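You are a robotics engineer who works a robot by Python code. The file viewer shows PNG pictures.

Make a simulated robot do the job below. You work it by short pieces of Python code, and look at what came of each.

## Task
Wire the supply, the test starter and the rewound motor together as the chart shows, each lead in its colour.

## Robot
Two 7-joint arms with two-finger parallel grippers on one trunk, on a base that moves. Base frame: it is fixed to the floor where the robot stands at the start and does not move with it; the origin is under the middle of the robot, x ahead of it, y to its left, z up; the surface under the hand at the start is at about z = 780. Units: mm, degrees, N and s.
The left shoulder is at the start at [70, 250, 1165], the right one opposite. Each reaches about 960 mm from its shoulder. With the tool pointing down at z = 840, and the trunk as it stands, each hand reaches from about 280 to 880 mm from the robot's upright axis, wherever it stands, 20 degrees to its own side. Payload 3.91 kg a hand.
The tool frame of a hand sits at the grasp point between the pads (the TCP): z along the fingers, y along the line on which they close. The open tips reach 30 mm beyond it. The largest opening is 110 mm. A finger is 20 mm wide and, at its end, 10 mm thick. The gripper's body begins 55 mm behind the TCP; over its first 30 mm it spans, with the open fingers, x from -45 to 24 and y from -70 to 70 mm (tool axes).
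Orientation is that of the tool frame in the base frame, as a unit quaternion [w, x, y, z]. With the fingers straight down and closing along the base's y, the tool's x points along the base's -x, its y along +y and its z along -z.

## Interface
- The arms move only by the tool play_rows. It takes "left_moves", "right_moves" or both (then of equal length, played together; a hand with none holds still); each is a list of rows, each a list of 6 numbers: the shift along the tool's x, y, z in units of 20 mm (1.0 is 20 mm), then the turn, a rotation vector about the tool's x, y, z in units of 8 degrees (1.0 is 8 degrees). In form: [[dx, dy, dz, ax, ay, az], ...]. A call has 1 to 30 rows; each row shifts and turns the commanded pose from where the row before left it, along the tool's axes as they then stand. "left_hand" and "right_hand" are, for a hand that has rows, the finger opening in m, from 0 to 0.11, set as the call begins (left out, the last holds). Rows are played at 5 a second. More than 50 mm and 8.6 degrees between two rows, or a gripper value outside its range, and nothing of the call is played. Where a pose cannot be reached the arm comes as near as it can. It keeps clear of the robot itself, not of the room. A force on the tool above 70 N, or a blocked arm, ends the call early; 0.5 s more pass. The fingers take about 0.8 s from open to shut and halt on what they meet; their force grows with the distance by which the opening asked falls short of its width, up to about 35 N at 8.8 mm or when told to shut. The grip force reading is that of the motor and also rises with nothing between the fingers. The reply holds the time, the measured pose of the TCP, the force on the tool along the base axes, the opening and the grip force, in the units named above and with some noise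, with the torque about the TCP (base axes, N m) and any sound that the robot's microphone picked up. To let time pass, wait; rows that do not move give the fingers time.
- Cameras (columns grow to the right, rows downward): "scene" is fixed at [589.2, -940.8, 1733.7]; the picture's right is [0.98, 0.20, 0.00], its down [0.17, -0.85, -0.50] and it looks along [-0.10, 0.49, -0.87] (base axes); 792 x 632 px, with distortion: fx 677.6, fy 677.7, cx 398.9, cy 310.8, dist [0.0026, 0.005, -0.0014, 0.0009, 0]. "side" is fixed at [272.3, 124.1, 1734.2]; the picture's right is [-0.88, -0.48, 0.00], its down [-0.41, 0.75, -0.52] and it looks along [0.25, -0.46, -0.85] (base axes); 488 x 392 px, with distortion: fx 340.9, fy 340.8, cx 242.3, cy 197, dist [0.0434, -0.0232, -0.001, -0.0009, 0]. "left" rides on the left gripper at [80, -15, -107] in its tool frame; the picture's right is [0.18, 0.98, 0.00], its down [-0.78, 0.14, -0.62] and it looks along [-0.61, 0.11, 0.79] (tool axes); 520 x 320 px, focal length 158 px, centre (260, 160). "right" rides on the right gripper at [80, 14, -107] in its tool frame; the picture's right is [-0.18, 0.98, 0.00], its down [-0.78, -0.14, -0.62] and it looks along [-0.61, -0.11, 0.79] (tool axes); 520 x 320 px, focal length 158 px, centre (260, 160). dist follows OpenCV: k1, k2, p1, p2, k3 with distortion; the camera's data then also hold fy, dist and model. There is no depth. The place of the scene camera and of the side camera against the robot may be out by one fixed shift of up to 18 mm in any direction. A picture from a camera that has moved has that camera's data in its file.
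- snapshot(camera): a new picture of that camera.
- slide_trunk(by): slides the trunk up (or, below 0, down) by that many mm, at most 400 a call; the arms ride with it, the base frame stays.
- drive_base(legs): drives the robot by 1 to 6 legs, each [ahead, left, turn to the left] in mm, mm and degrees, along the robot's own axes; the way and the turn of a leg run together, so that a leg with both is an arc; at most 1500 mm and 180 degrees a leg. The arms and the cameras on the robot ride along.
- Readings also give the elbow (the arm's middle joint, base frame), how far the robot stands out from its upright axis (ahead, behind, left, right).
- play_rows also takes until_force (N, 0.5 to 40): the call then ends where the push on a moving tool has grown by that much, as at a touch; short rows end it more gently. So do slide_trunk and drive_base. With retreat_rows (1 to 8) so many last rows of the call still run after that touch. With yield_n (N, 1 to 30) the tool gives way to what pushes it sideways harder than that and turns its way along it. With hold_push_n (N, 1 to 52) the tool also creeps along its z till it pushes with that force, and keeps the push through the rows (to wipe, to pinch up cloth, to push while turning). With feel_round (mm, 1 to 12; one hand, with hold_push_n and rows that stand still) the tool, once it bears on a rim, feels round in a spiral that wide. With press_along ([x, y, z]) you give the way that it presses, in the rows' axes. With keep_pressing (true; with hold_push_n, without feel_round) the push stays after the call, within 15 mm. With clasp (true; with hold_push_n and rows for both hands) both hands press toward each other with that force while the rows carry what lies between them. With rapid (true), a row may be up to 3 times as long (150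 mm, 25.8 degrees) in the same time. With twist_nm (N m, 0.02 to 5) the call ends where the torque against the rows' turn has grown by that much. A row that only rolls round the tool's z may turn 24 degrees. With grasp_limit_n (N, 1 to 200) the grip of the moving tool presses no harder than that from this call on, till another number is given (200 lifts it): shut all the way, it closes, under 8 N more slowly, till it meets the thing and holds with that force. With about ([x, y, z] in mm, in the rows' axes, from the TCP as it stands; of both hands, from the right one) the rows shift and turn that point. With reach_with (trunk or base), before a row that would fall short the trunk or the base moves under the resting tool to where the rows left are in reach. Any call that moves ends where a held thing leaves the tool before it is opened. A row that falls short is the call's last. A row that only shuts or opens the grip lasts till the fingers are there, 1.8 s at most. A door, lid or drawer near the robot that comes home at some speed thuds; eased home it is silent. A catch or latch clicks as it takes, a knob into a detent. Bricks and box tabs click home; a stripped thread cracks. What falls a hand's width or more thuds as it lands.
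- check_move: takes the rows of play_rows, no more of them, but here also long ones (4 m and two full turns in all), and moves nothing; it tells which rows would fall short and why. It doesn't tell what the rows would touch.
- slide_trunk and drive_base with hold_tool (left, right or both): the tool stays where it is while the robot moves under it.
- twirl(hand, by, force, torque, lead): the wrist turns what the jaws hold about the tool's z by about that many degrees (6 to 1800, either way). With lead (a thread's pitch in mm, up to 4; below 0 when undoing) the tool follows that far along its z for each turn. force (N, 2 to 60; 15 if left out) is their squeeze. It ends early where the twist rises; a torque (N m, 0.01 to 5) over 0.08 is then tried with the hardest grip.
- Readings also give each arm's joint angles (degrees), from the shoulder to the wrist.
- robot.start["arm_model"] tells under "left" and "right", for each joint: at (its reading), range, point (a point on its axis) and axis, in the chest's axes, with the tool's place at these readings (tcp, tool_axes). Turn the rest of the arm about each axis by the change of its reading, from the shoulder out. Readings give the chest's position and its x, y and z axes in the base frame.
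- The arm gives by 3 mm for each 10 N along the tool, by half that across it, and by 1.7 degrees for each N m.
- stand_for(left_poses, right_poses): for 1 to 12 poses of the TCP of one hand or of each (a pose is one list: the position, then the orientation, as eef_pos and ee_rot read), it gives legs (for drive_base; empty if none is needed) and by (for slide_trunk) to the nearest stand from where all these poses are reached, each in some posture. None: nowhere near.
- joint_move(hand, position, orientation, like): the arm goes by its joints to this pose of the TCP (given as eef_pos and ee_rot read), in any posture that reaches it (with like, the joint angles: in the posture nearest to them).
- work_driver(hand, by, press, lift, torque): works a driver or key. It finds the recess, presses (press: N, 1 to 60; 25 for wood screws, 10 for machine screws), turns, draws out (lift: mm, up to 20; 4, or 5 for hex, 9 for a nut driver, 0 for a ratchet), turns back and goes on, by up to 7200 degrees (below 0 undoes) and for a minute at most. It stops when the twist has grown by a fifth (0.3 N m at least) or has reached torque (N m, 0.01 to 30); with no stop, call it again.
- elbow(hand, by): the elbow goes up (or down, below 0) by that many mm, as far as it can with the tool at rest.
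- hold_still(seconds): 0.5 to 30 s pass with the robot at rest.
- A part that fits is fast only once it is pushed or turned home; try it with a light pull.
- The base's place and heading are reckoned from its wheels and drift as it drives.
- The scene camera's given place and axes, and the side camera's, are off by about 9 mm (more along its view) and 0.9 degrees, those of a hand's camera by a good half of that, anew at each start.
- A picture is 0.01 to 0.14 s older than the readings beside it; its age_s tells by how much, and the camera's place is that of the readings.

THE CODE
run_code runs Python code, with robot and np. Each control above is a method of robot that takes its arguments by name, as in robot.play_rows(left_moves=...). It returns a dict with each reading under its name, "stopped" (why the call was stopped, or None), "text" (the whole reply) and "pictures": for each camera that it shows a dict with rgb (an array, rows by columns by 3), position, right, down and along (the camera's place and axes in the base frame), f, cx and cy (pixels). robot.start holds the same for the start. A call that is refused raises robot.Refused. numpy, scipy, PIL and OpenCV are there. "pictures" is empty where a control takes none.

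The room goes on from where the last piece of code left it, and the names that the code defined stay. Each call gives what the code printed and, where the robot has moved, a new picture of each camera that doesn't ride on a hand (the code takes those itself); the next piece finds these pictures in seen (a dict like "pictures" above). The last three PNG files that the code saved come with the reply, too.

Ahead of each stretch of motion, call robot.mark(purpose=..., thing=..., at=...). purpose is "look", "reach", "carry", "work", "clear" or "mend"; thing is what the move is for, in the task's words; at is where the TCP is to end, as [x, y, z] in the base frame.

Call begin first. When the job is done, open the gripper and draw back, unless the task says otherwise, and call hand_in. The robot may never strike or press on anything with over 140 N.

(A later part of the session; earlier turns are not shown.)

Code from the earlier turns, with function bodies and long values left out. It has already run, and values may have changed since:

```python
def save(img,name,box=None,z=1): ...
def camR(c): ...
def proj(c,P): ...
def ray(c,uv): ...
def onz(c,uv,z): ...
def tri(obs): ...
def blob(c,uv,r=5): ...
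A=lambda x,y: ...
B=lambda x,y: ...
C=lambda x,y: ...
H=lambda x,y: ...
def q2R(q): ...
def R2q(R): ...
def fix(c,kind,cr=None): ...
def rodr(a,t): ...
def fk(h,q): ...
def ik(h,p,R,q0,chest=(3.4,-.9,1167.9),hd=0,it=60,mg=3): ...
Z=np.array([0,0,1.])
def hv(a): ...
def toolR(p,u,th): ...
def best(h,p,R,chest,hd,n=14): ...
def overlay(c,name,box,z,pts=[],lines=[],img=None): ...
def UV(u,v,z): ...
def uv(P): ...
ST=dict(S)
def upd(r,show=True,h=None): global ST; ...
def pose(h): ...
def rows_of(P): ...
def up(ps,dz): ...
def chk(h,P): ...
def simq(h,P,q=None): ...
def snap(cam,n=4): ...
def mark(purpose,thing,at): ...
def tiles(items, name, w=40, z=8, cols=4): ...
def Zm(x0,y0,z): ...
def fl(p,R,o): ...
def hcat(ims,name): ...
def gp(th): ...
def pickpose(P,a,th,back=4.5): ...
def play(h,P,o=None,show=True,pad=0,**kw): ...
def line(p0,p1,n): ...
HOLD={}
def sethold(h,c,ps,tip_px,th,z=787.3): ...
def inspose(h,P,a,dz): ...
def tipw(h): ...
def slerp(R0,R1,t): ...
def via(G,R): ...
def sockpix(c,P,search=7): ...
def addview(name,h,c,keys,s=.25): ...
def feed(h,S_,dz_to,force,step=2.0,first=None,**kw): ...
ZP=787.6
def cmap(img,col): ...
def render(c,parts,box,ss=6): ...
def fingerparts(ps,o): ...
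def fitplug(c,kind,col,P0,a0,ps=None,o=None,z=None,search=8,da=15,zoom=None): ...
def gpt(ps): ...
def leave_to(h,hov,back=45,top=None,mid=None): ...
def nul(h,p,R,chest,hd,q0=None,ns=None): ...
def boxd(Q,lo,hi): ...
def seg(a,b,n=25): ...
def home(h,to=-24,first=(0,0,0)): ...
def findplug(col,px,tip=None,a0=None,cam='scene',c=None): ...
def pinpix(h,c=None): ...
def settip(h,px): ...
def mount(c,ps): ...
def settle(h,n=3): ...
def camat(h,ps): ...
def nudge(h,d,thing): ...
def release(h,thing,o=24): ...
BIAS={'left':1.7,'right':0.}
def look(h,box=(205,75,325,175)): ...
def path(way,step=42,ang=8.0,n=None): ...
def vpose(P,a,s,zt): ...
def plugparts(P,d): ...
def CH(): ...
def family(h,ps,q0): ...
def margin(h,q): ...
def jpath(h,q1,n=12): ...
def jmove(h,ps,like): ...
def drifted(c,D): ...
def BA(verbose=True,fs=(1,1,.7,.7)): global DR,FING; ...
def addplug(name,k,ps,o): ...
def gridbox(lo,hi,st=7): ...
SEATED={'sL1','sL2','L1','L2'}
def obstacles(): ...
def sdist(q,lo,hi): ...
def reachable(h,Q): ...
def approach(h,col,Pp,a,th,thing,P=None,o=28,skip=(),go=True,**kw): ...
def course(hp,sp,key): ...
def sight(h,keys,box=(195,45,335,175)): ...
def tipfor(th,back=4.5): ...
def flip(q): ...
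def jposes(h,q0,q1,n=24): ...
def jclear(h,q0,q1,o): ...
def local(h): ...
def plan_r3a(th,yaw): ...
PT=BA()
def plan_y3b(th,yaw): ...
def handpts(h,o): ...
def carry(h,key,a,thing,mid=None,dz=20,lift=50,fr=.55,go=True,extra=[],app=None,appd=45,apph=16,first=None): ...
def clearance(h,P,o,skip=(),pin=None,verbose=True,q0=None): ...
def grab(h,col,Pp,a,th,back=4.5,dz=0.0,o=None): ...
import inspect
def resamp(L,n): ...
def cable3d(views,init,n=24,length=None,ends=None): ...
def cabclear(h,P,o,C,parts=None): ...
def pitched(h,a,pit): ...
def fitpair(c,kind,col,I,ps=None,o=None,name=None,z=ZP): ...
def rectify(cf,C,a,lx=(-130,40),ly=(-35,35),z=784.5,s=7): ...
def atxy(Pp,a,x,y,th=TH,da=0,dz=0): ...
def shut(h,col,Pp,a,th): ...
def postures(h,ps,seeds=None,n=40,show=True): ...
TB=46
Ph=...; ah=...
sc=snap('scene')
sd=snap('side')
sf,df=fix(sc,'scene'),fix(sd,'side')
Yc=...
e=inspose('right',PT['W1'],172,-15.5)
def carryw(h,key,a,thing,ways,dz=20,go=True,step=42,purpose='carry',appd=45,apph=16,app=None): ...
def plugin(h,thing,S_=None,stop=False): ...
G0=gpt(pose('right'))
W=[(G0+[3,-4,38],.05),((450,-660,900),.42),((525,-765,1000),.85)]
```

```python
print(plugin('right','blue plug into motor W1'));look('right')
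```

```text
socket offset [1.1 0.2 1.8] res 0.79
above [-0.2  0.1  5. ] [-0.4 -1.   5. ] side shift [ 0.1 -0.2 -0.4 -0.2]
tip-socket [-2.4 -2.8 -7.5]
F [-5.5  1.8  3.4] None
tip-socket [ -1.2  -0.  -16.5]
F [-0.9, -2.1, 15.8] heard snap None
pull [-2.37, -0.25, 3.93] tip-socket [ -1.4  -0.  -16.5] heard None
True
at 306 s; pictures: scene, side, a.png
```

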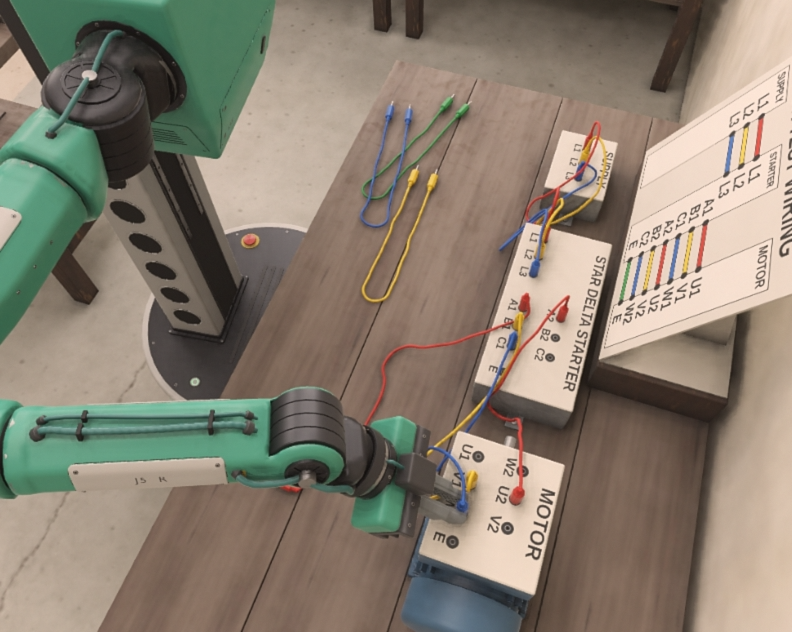

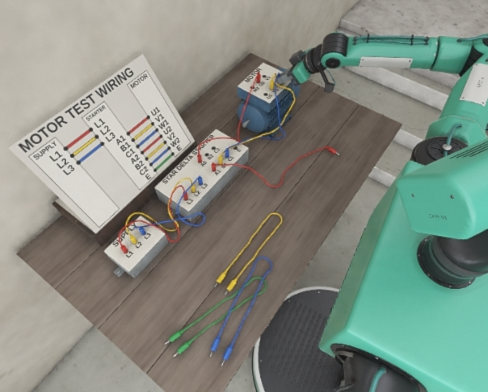

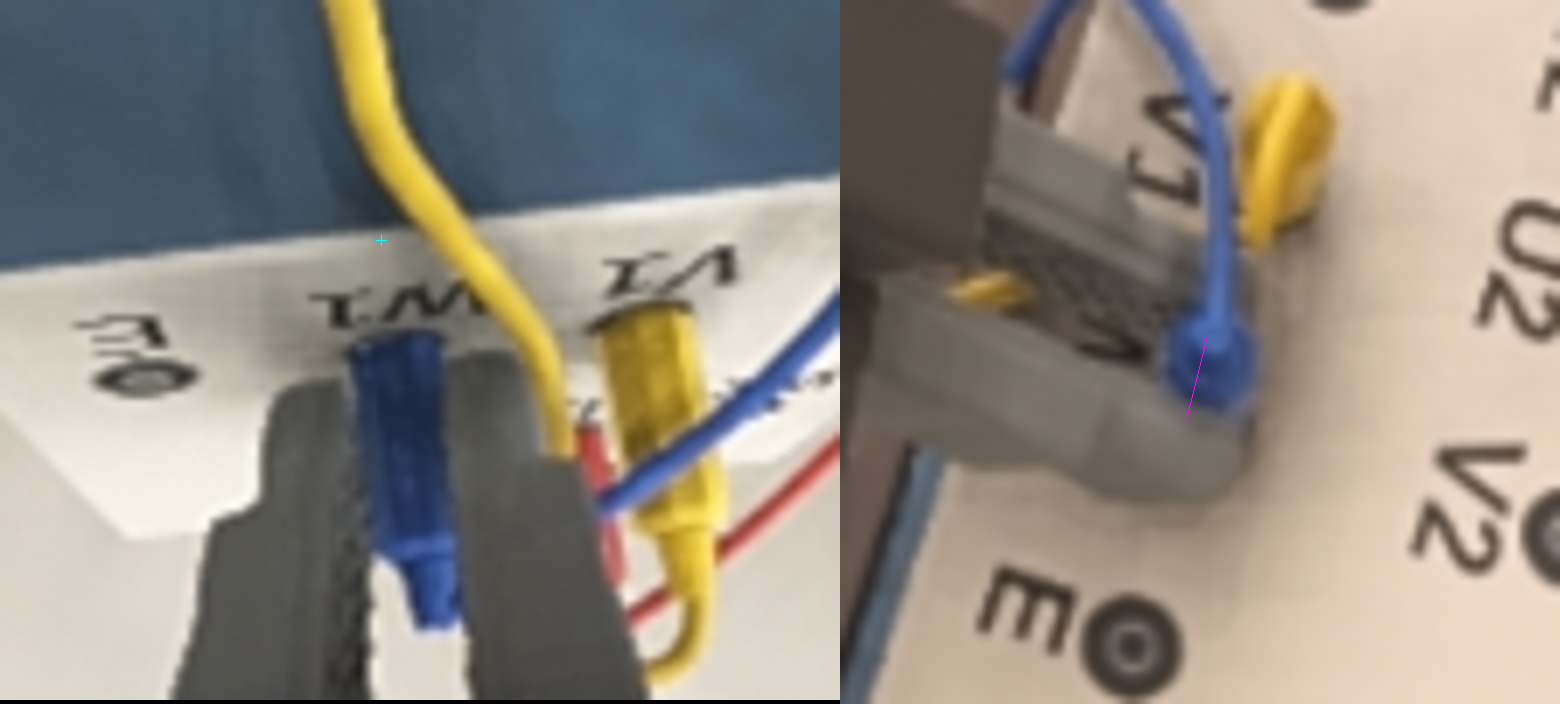

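```python
Pp,ap,im=findplug('r',(283,484),tip=(264,475),c=sc);ap%=360
P2,a2,im2=findplug('r',(333,150),tip=(339.5,154),cam='side');hcat([im,im2],'c.png')
TB=46;ay=ap+8
g=pickpose(Pp,ay,TB);hov=up(g,28)
p0=pose('right');G0=gpt(p0)
P=path([p0,via(G0-p0[1][:,2]*48+[0,-2,8],p0[1]),via((480,-730,995),slerp(p0[1],hov[1],.35)),via((375,-708,880),slerp(p0[1],hov[1],.85)),hov])
if clearance('right',P+[g],19,('W1',)) and reachable('right',P+[g]) and np.linalg.norm(P2-Pp)<6:
    release('right','blue plug in motor W1',19);P[0]=pose('right')
    mark('reach','second plug of the red lead',g[0]);r=play('right',P)
    c=settle('right');Ph,ah,im=fitplug(c,'right','r',Pp,ap,pose('right'),19,search=3,da=4);im.save('a.png');save(c,'b.png',z=2);print(Ph-Pp,ah-ap)
```

```text
scene r plug [ 361.1 -706.5  787.6] dir 169.4 fill 0.95
side r plug [ 363.  -704.2  787.6] dir 170.8 fill 0.90
clear tips/bench 1@17; forearm/motor body 15@17; forearm/motor 15@17; tips/plug V1 5@0; tips/motor 6@0 | elbow z min 1108 margin 5 min |j6| 42 end [60, 78, -88, 98, 97, -107, 22]
open 19.5 [-0.5, -0.3, 0.8] None
right t 310.6 p [382.5, -711.2, 834.9] F [0.5, 0.8, -0.4] open 19.6 grip 0.1 q [57, 80, -83, 99, 97, -108, 23]
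{"right joints allow a turn about the tool's z of": [150.0, -190.0], 'stops so far': '1, the hardest at 85 N'}
right r plug [ 360.7 -705.7  787.6] dir 168.8 fill 0.95
[-0.4  0.8  0. ] -0.5906561290616708
at 311 s; pictures: scene, side, c.png, a.png, b.png
```

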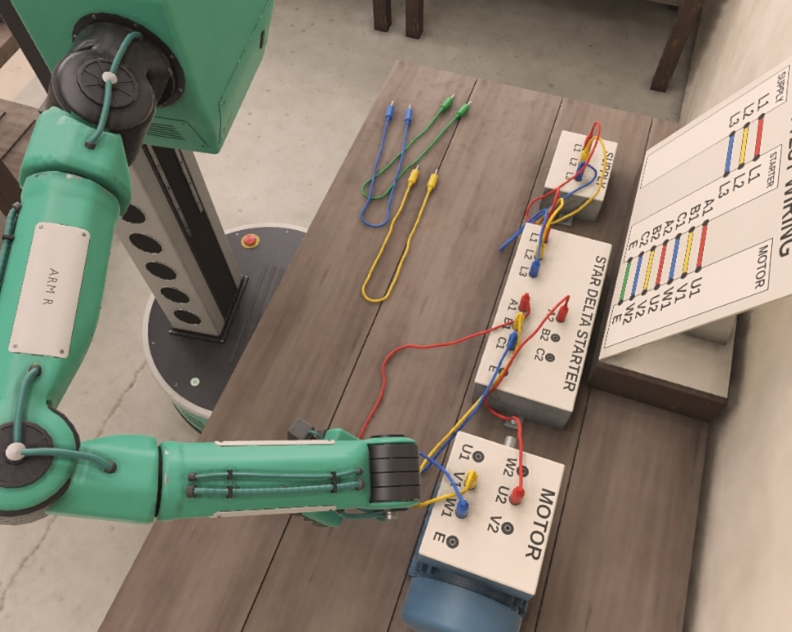

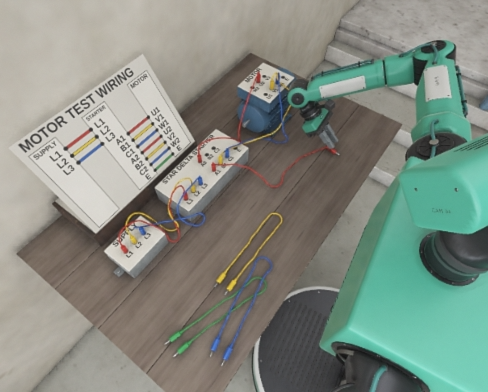

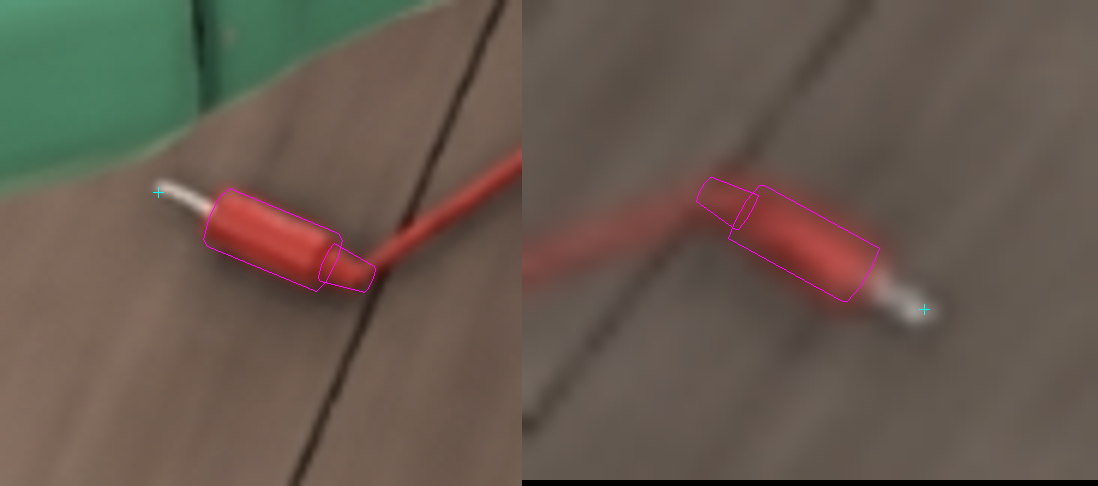

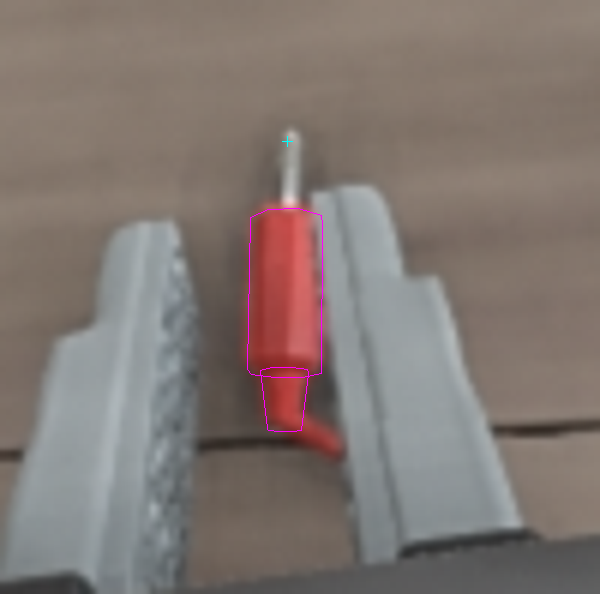

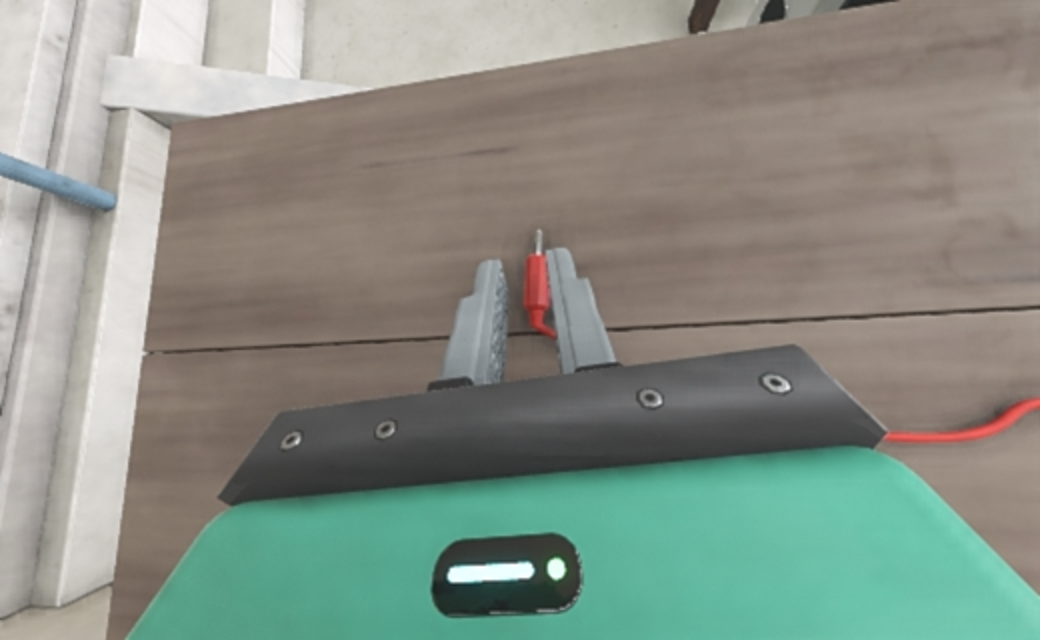

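```python
TB=44
print(grab('right','r',Ph,ah+8,TB,back=5.0,dz=-0.2,o=26))
sc=snap('scene');sd=snap('side');sf,df=fix(sc,'scene'),fix(sd,'side')
hcat([overlay(sf,None,(380,400,540,580),5),overlay(df,None,(230,55,330,155),9)],'a.png')
```

```text
F [0.3, 0.3, -0.4]
open 12.1 F [0.2, 0.48, 0.11] aim err [0.  1.9 1. ] z [-0.   0.7  1. ]
right r plug [ 360.1 -703.7  788.1] dir 178.1 fill 0.96
tip in tool [19.9 -1.1 51.4] dir off 1.3044294300060244
True
at 312 s; pictures: scene, side, c.png, a.png
```

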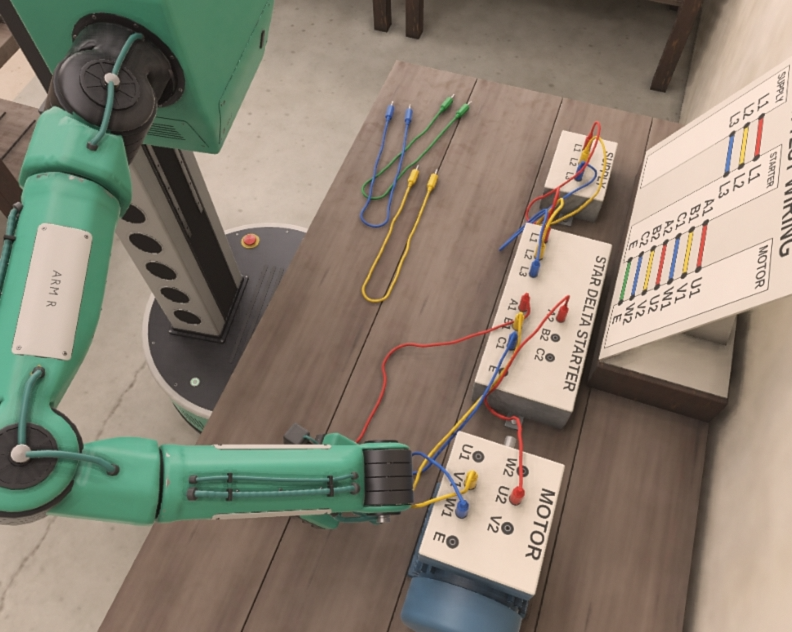

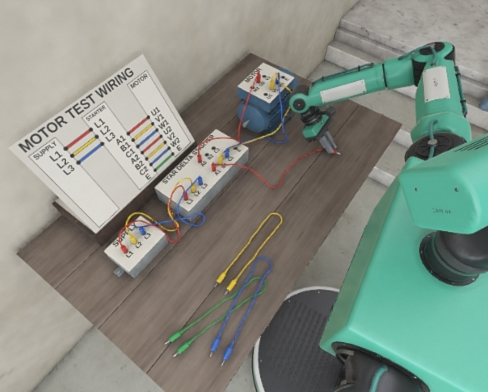

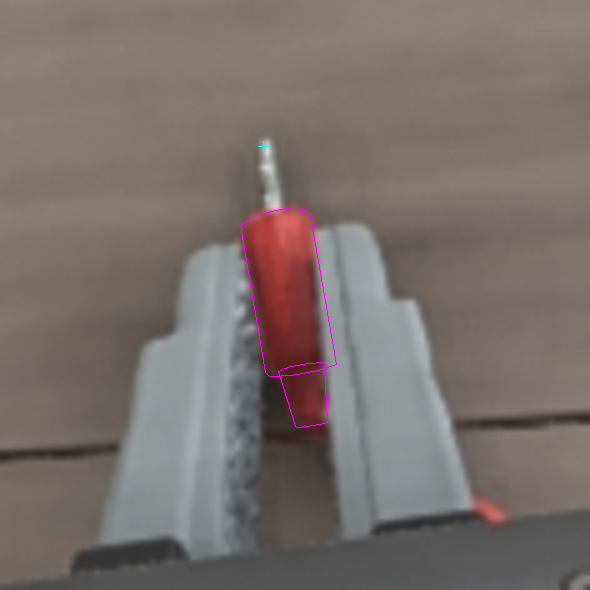

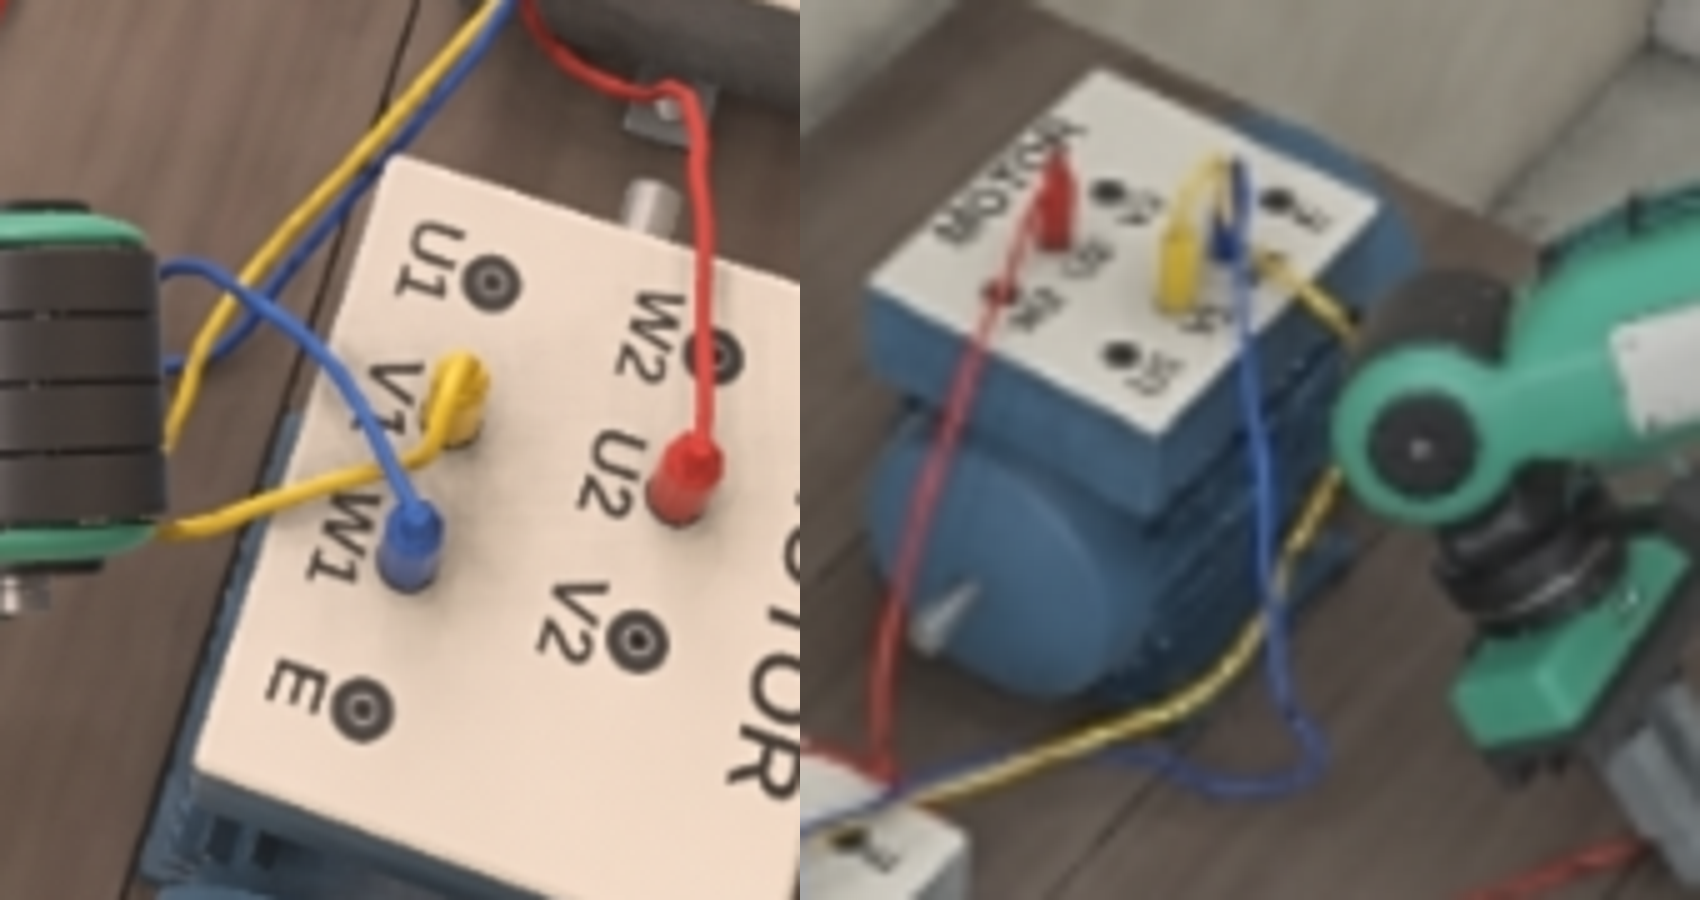

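```python
G0=gpt(pose('right'))
W=[(G0+[-2,3,40],.06),((425,-670,920),.42),((515,-650,1015),.85)]
if carryw('right','U1',169,'red lead to motor U1',W,dz=16,appd=42,apph=10):
    sight('right',['U1','mE','V2','W2'])
```

```text
clear plug/bench 7@0; forearm/motor 21@0; forearm/motor body 22@0; plug/motor 16@16; fingers/bench 17@0 | elbow z min 1115 margin 11 min |j6| 57 end [70, 90, -73, 123, 52, -57, 56]
16 rows
right t 316.0 p [590.1, -669.7, 1018.6] F [-0.2, -0.2, -0.2] open 12.1 grip 35.1 q [68, 90, -70, 124, 52, -57, 56]
{"right joints allow a turn about the tool's z of": [110.0, -220.0], 'stops so far': '1, the hardest at 85 N'}
U1 shift [-0.1  1. ] contrast 119 r 6.8 sd 0.10
mE shift [-0.3  1. ] contrast 102 r 6.8 sd 0.18
V2 shift [-0.6  0.7] contrast 60 r 6.5 sd 0.21
W2 shift [-0.1  0.6] contrast 70 r 6.5 sd 0.30
pin px [258.  107.5] tip in tool [20.3 -1.  51.8] cost 21.4
pin fit taken
tip-socket [-2.  -2.  13.9] drift [ 1.4  0.7 -0.1]
at 316 s; pictures: scene, side, a.png, b.png
```

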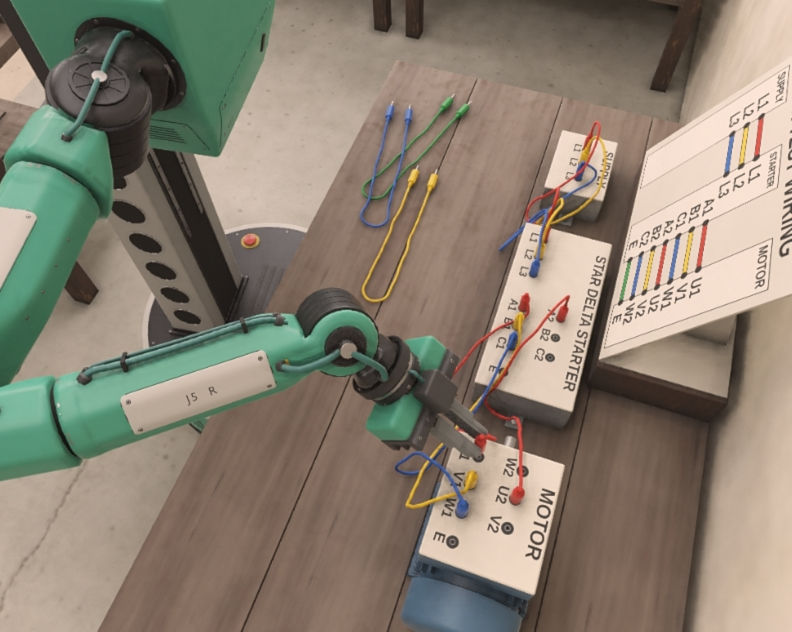

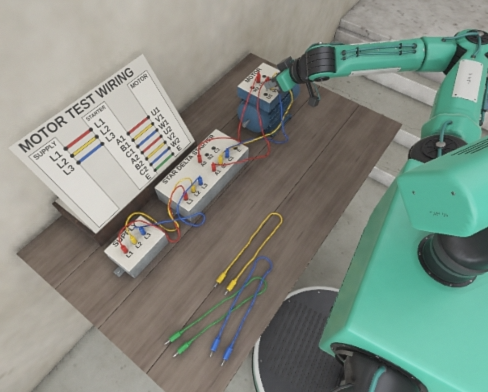

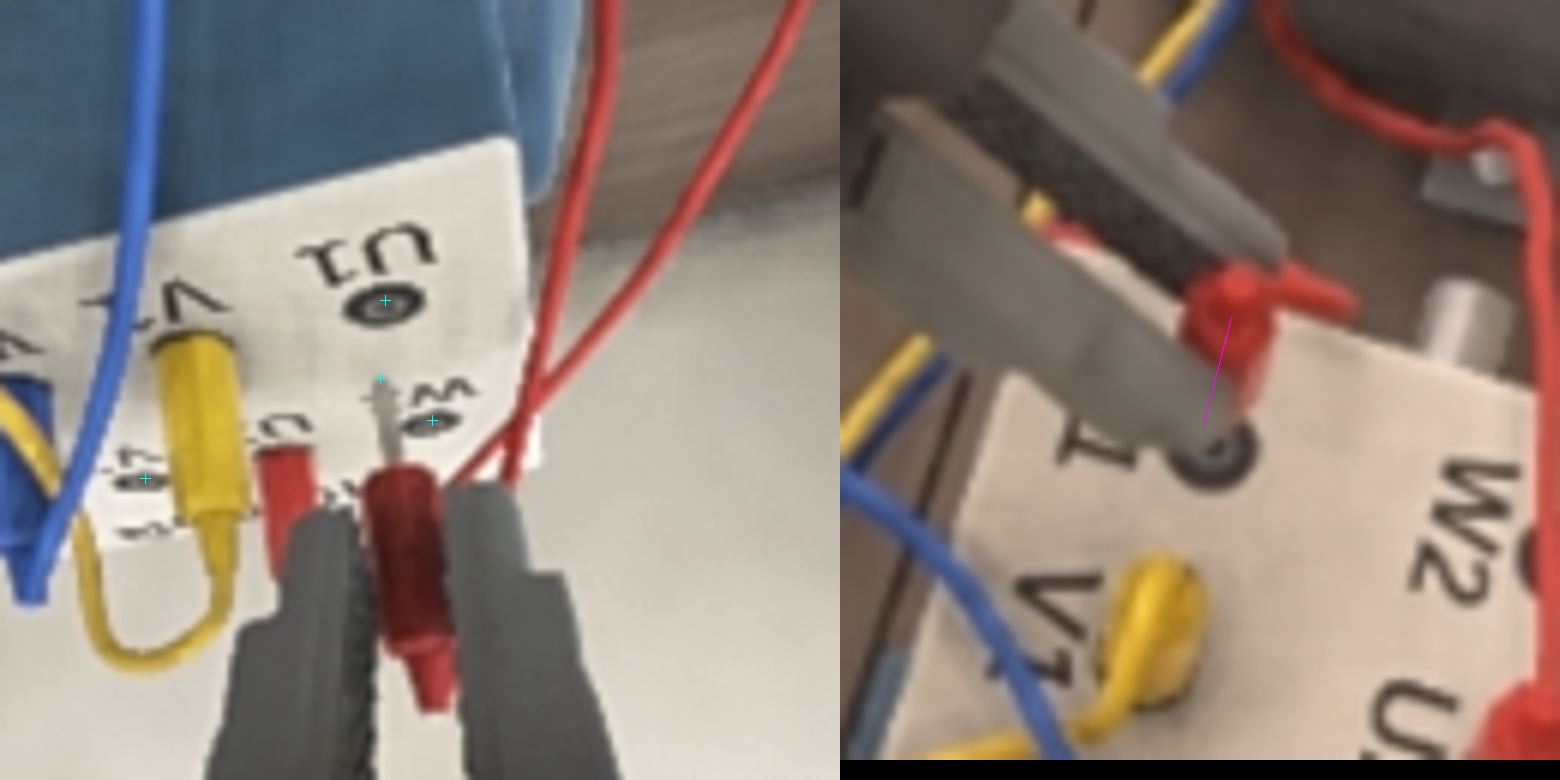

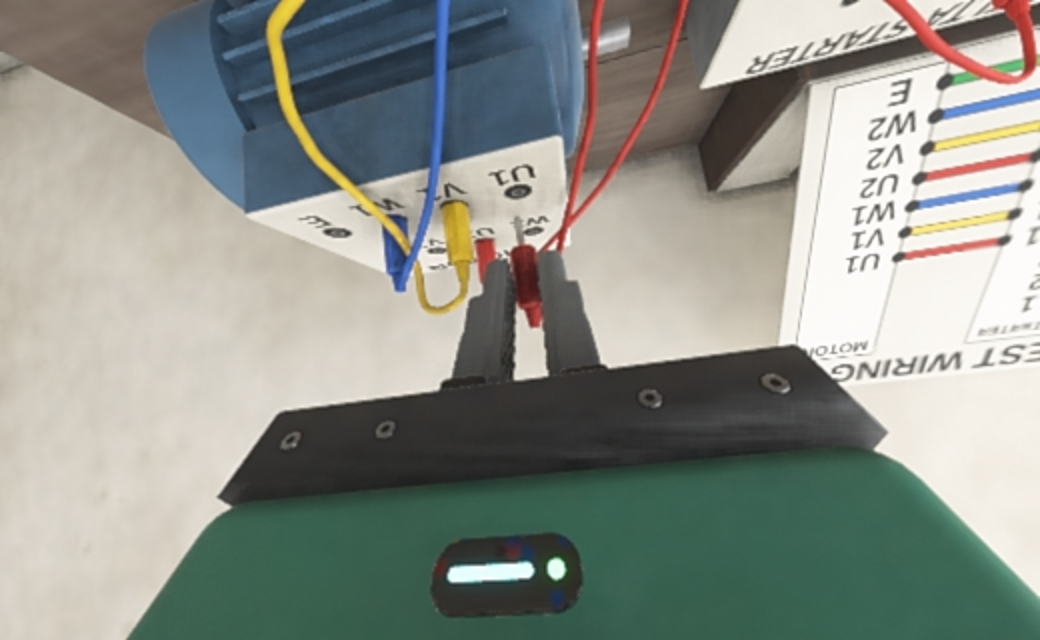

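```python
print(plugin('right','red plug into motor U1'));look('right')
```

```text
socket offset [ 0.  -0.3  0.9] res 0.76
above [-1.2  1.   5.4] [-0.8 -0.1  6.5] side shift [ 0.2 -0.5 -0.3  0.1]
tip-socket [-0.5 -0.2 -8.9]
F [-2.8  1.7  2.5] None
tip-socket [ -0.9   0.1 -16.6]
F [-3.5, -0.7, 14.5] heard snap None
pull [-2.54, -0.51, 1.19] tip-socket [ -1.2  -0.2 -16.4] heard None
True
at 321 s; pictures: scene, side, a.png
```

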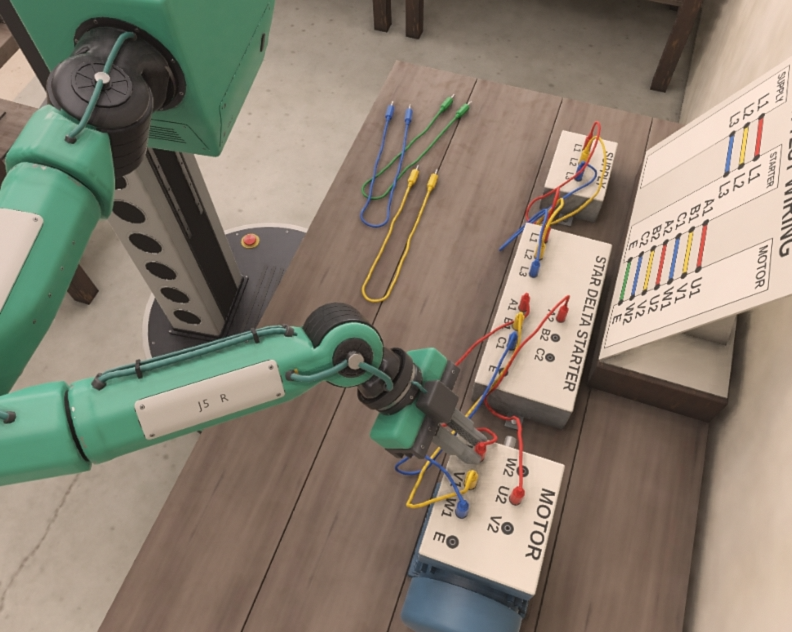

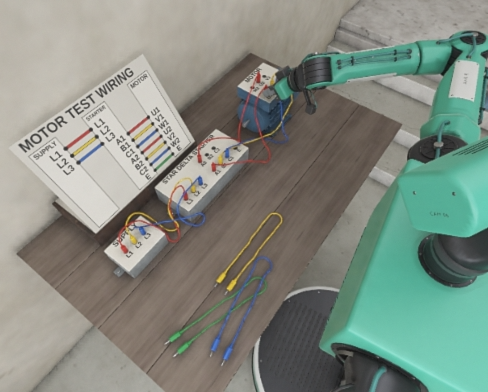

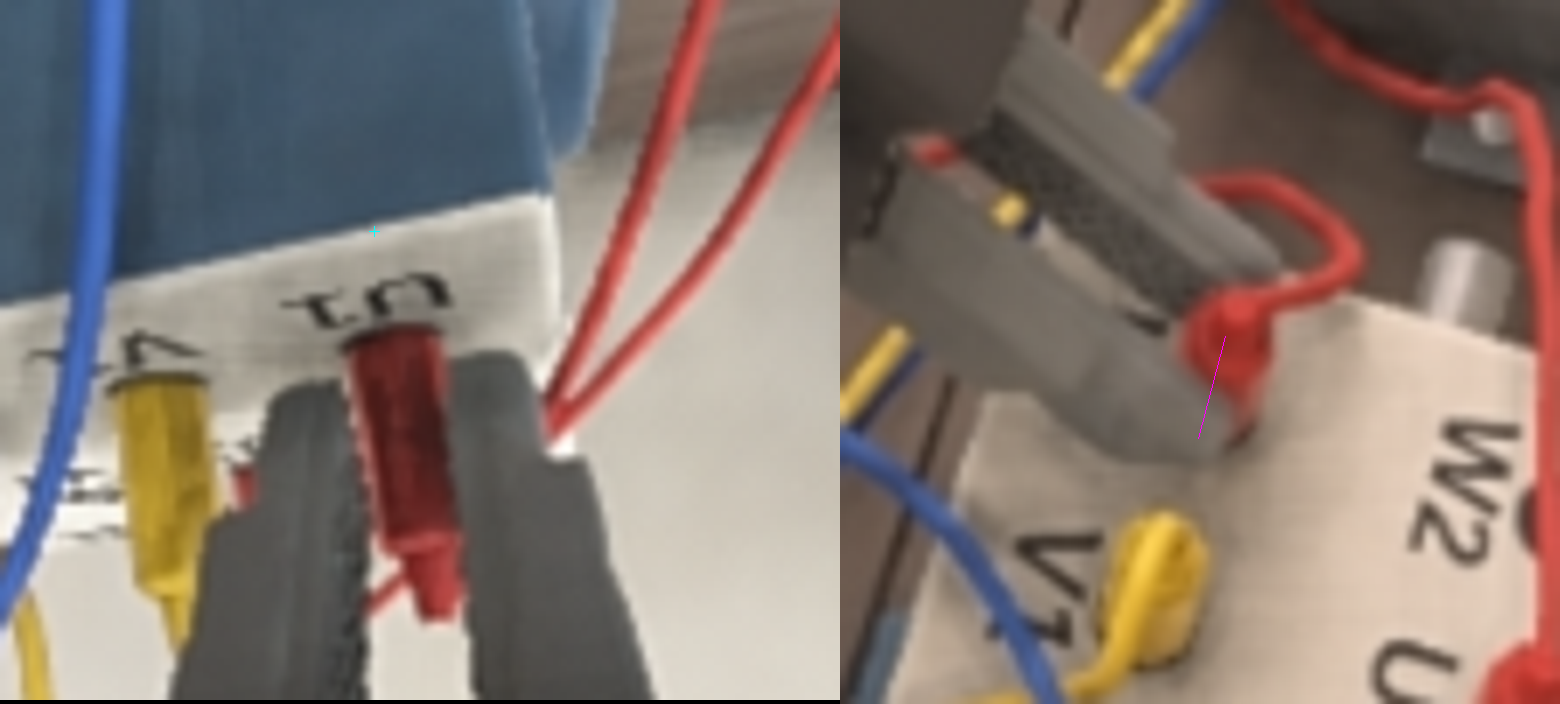

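```python
sc=snap('scene');sf=fix(sc,'scene');LP={}
for k,col,px,tp in (('y1a','y',(413,178),(417,166)),('y1b','y',(432,182),(436,169)),('b1a','b',(389,112),(392,101)),('b1b','b',(408,116),(410,105)),('ga','g',(446,104),(454,94)),('gb','g',(463,110),(471,101))):
    P_,a_,im=findplug(col,px,tip=tp,c=sc);LP[k]=(P_,a_)
overlay(sf,'a.png',(340,80,620,440),3.5)
for P_,a in ((LP['y1b'][0],84),(LP['gb'][0],65),((470,-110,ZP),115),((520,-90,ZP),100)):
    print(P_,a);postures('right',pickpose(P_,a,48))
HOLD['left']=dict(tip=np.array([16,0,55.]),th=55)
for k in ('E','B2','C2'):
    print('left',k);postures('left',inspose('left',PT[k],170,0),n=15)
print(ST['left_joint angles'],ST['right_joint angles'],pose('left'))
```

```text
scene y plug [ 434.  -121.7  787.6] dir 82.7 fill 0.86
scene y plug [ 469.7 -126.   787.6] dir 83.9 fill 0.89
scene b plug [358.2  32.1 787.6] dir 91.0 fill 0.88
scene b plug [395.7  29.4 787.6] dir 95.4 fill 0.87
scene g plug [462.   75.2 787.6] dir 69.1 fill 0.82
scene g plug [495.1  62.9 787.6] dir 65.6 fill 0.83
[ 469.7 -126.   787.6] 84
    [8, 11, -33, 119, -132, 82, -38] margin 25 elbow [ 192. -493.  774.] wrist [ 453. -286.  937.]
    [39, 34, -70, 119, -122, 51, -13] margin 25 elbow [ 336. -636.  899.] wrist [ 453. -286.  937.]
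    [70, 35, -106, 119, -128, 28, 12] margin 25 elbow [ 433. -642. 1040.] wrist [ 453. -286.  937.]
    [13, 18, -40, 119, 51, -75, 147] margin 25 elbow [ 221. -537.  791.] wrist [ 453. -286.  937.]
    [79, 32, -117, 119, 43, -21, -152] margin 20 elbow [ 460. -623. 1091.] wrist [ 453. -286.  937.]
    [88, 27, -128, 119, 22, -15, -125] margin 19 elbow [ 481. -595. 1140.] wrist [ 453. -286.  937.]
    [97, 19, -138, 119, -16, -15, -80] margin 9 elbow [ 498. -550. 1193.] wrist [ 453. -286.  937.]
    [88, 27, -128, 119, -158, 15, 55] margin 6 elbow [ 481. -594. 1141.] wrist [ 453. -286.  937.]
[495.1  62.9 787.6] 65
    [50, 6, -87, 102, 26, -54, -146] margin 26 elbow [ 427. -453.  909.] wrist [427. -83. 937.]
    [86, -3, -122, 102, 19, -38, -94] margin 20 elbow [ 515. -390. 1125.] wrist [427. -83. 937.]
    [60, 6, -96, 102, -153, 50, 46] margin 11 elbow [ 463. -451.  960.] wrist [427. -83. 937.]
    [36, 4, -73, 102, -156, 61, 18] margin 8 elbow [ 362. -436.  844.] wrist [427. -83. 937.]
    [81, -1, -117, 102, -158, 40, 77] margin 6 elbow [ 512. -408. 1093.] wrist [427. -83. 937.]
    [2, -20, -39, 102, 8, -74, 151] margin 3 elbow [ 148. -279.  791.] wrist [427. -83. 937.]
(470, -110, 787.6) 115
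code5:26: RuntimeWarning: divide by zero encountered in scalar divide
  dq*=min(1,20/abs(dq).max());q=np.clip(q+dq,rg[:,0]+mg,rg[:,1]-mg)
    [63, 29, -92, 104, 102, -47, 124] margin 40 elbow [ 437. -607. 1000.] wrist [ 538. -256.  937.]
    [36, 23, -58, 104, -98, 74, -55] margin 40 elbow [ 349. -567.  866.] wrist [ 538. -256.  937.]
    [60, 29, -89, 104, -80, 50, -56] margin 40 elbow [ 430. -607.  987.] wrist [ 538. -256.  937.]
    [29, 18, -48, 104, 76, -83, 123] margin 32 elbow [ 318. -536.  833.] wrist [ 538. -256.  937.]
    [88, 22, -123, 104, 138, -25, 102] margin 24 elbow [ 494. -564. 1138.] wrist [ 538. -256.  937.]
    [93, 18, -130, 104, -25, 22, -91] margin 17 elbow [ 502. -542. 1170.] wrist [ 538. -256.  937.]
    [13, -5, -23, 104, 53, -110, 111] margin 5 elbow [ 229. -388.  779.] wrist [ 538. -256.  937.]
    [13, -6, -22, 104, -128, 110, -70] margin 5 elbow [ 227. -382.  779.] wrist [ 538. -256.  937.]
(520, -90, 787.6) 100
    [69, 27, -99, 102, -83, 34, -40] margin 42 elbow [ 457. -595. 1031.] wrist [ 548. -249.  937.]
    [39, 22, -61, 102, -104, 64, -42] margin 42 elbow [ 363. -564.  877.] wrist [ 548. -249.  937.]
    [28, 15, -46, 102, 67, -77, 133] margin 38 elbow [ 316. -516.  825.] wrist [ 548. -249.  937.]
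    [79, 25, -112, 102, 109, -24, 135] margin 35 elbow [ 480. -581. 1086.] wrist [ 548. -249.  937.]
    [55, 27, -81, 102, 86, -48, 141] margin 31 elbow [ 417. -595.  955.] wrist [ 548. -249.  937.]
    [92, 18, -128, 102, -35, 13, -72] margin 19 elbow [ 503. -540. 1162.] wrist [ 548. -249.  937.]
    [98, 12, -138, 102, 19, 11, -119] margin 9 elbow [ 509. -501. 1206.] wrist [ 548. -249.  937.]
    [11, -15, -14, 102, -142, 107, -69] margin 8 elbow [ 215. -317.  789.] wrist [ 548. -249.  937.]
left E
left B2
    [80, -16, -93, 63, -133, 75, -104] margin 7 elbow [ 494.  -56. 1093.] wrist [ 579. -415. 1060.]
    [61, -19, -67, 63, -161, 86, -121] margin 3 elbow [450. -76. 987.] wrist [ 579. -415. 1060.]
    [97, -20, -117, 63, 72, -59, 86] margin 3 elbow [ 489.  -83. 1196.] wrist [ 579. -415. 1060.]
    [58, -20, -63, 63, 15, -86, 56] margin 3 elbow [440. -83. 974.] wrist [ 579. -415. 1060.]
left C2
[81.2, 102.4, -78.0, 127.5, -86.7, 91.5, -129.6] [65.1, 89.5, -72.0, 123.3, 47.7, -54.8, 58.9] (array([404.4, 325.9, 998.7]), array([[-0.9, -0.4,  0. ],
       [-0.4,  0.9,  0. ],
       [-0. ,  0. , -1. ]]))
at 321 s; pictures: a.png
```

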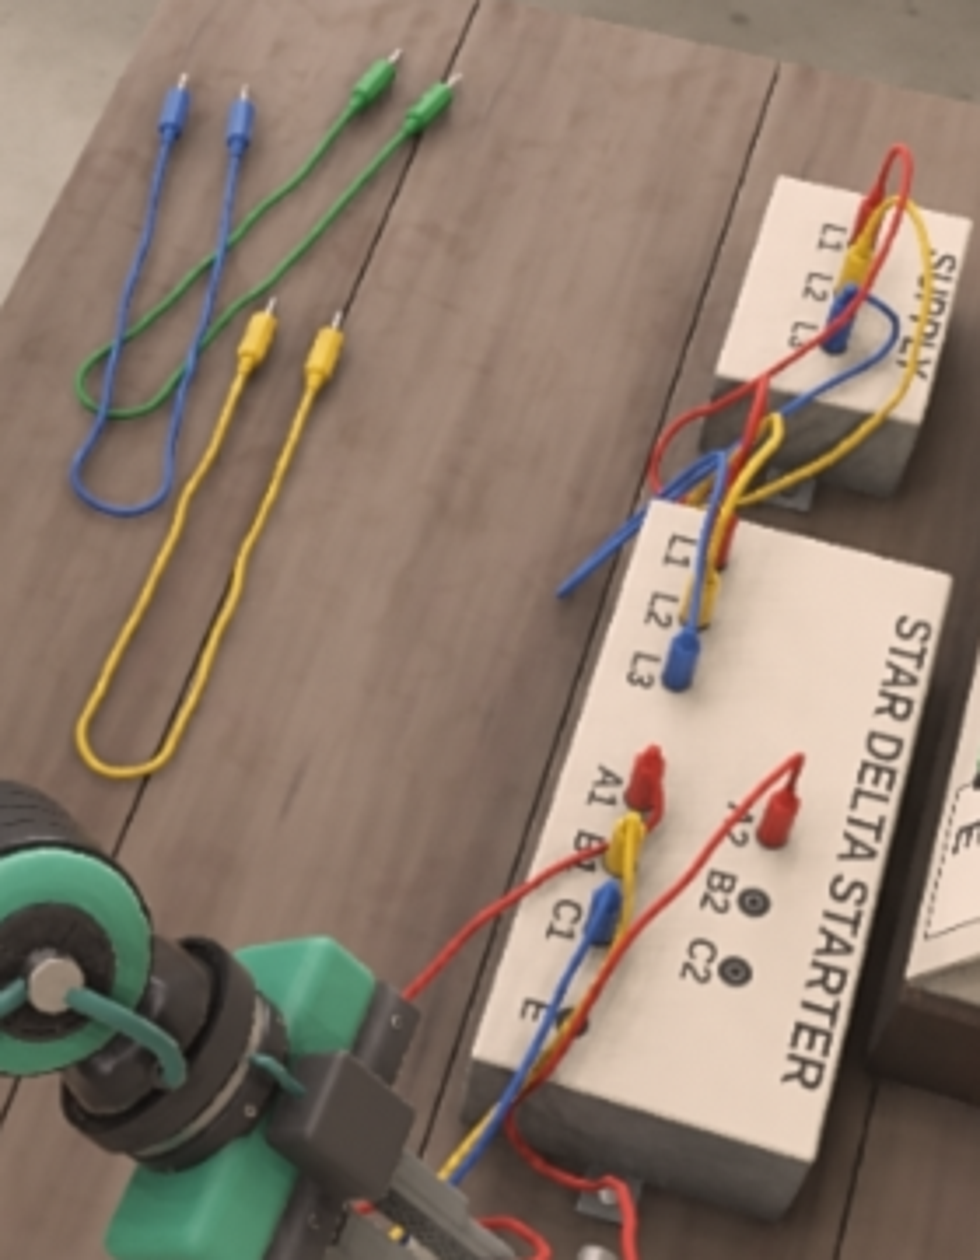

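```python
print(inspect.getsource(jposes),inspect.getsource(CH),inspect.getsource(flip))
p0=pose('right');G0=gpt(p0);q0=np.array(ST['right_joint angles'])
ret=via(G0-p0[1][:,2]*62+[0,2,10],p0[1]);qr=simq('right',path([p0,ret]))[-1][0];print(qr.round())
TB=54;Pp,ap=LP['y1b'];g=pickpose(Pp,ap,TB)
for H in (60,110,160):
  for seed in ([45,34,-76,119,-122,47,-9],[62,35,-96,119,-125,34,4]):
    ps=(g[0]+[-10,-20*H/100,H],g[1]);q1,e,pts=ik('right',*ps,seed,*CH());print(H,q1.round(),'%.4f'%e,'elbow',pts[3].round());print('  min',jclear('right',qr,q1,22))
```

```text
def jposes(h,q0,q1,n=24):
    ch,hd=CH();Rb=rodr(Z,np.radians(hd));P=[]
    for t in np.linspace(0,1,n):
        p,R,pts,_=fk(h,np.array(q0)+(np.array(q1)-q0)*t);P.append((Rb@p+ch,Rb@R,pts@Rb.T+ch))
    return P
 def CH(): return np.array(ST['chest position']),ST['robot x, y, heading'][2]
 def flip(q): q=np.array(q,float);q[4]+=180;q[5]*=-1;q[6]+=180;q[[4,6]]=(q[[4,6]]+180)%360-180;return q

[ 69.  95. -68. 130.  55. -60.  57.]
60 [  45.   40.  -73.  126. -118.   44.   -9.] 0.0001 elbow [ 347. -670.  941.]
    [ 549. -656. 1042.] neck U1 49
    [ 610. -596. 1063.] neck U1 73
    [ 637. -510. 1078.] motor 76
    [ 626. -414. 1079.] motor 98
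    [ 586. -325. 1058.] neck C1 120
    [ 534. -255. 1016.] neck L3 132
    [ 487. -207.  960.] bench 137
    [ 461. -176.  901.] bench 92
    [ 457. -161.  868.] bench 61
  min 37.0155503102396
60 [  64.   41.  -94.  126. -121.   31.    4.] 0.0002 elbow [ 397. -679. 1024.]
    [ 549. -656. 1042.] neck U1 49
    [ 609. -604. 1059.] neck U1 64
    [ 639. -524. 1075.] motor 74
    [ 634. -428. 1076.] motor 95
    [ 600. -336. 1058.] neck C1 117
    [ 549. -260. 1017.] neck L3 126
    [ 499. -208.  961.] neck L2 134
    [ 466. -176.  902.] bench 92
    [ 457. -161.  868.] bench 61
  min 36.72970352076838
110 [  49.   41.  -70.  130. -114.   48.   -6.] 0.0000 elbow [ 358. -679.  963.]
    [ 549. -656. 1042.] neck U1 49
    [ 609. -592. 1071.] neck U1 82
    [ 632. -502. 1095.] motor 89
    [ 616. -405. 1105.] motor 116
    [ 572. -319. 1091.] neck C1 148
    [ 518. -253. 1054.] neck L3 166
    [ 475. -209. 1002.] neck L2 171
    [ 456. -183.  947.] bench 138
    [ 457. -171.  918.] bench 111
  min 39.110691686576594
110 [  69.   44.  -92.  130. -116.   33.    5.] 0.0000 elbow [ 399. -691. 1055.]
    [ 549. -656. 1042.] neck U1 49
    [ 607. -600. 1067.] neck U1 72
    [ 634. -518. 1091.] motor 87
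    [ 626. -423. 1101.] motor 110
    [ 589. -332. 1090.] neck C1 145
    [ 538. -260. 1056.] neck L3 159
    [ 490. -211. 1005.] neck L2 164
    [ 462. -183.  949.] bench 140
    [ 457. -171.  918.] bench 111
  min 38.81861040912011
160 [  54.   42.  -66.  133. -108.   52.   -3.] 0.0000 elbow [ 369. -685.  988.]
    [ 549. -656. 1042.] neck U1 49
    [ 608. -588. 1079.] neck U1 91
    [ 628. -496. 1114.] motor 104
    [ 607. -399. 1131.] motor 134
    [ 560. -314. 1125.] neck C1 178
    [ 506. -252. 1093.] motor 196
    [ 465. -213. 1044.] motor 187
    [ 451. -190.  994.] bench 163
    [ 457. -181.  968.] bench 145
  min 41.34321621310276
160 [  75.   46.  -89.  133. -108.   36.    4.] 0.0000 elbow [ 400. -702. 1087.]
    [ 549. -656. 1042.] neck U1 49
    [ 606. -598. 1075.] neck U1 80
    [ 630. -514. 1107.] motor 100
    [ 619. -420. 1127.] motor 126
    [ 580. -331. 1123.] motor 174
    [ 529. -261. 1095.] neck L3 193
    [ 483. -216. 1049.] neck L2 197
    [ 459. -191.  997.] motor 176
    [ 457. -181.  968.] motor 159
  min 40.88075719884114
at 321 s; pictures: none, as the robot has not moved
```

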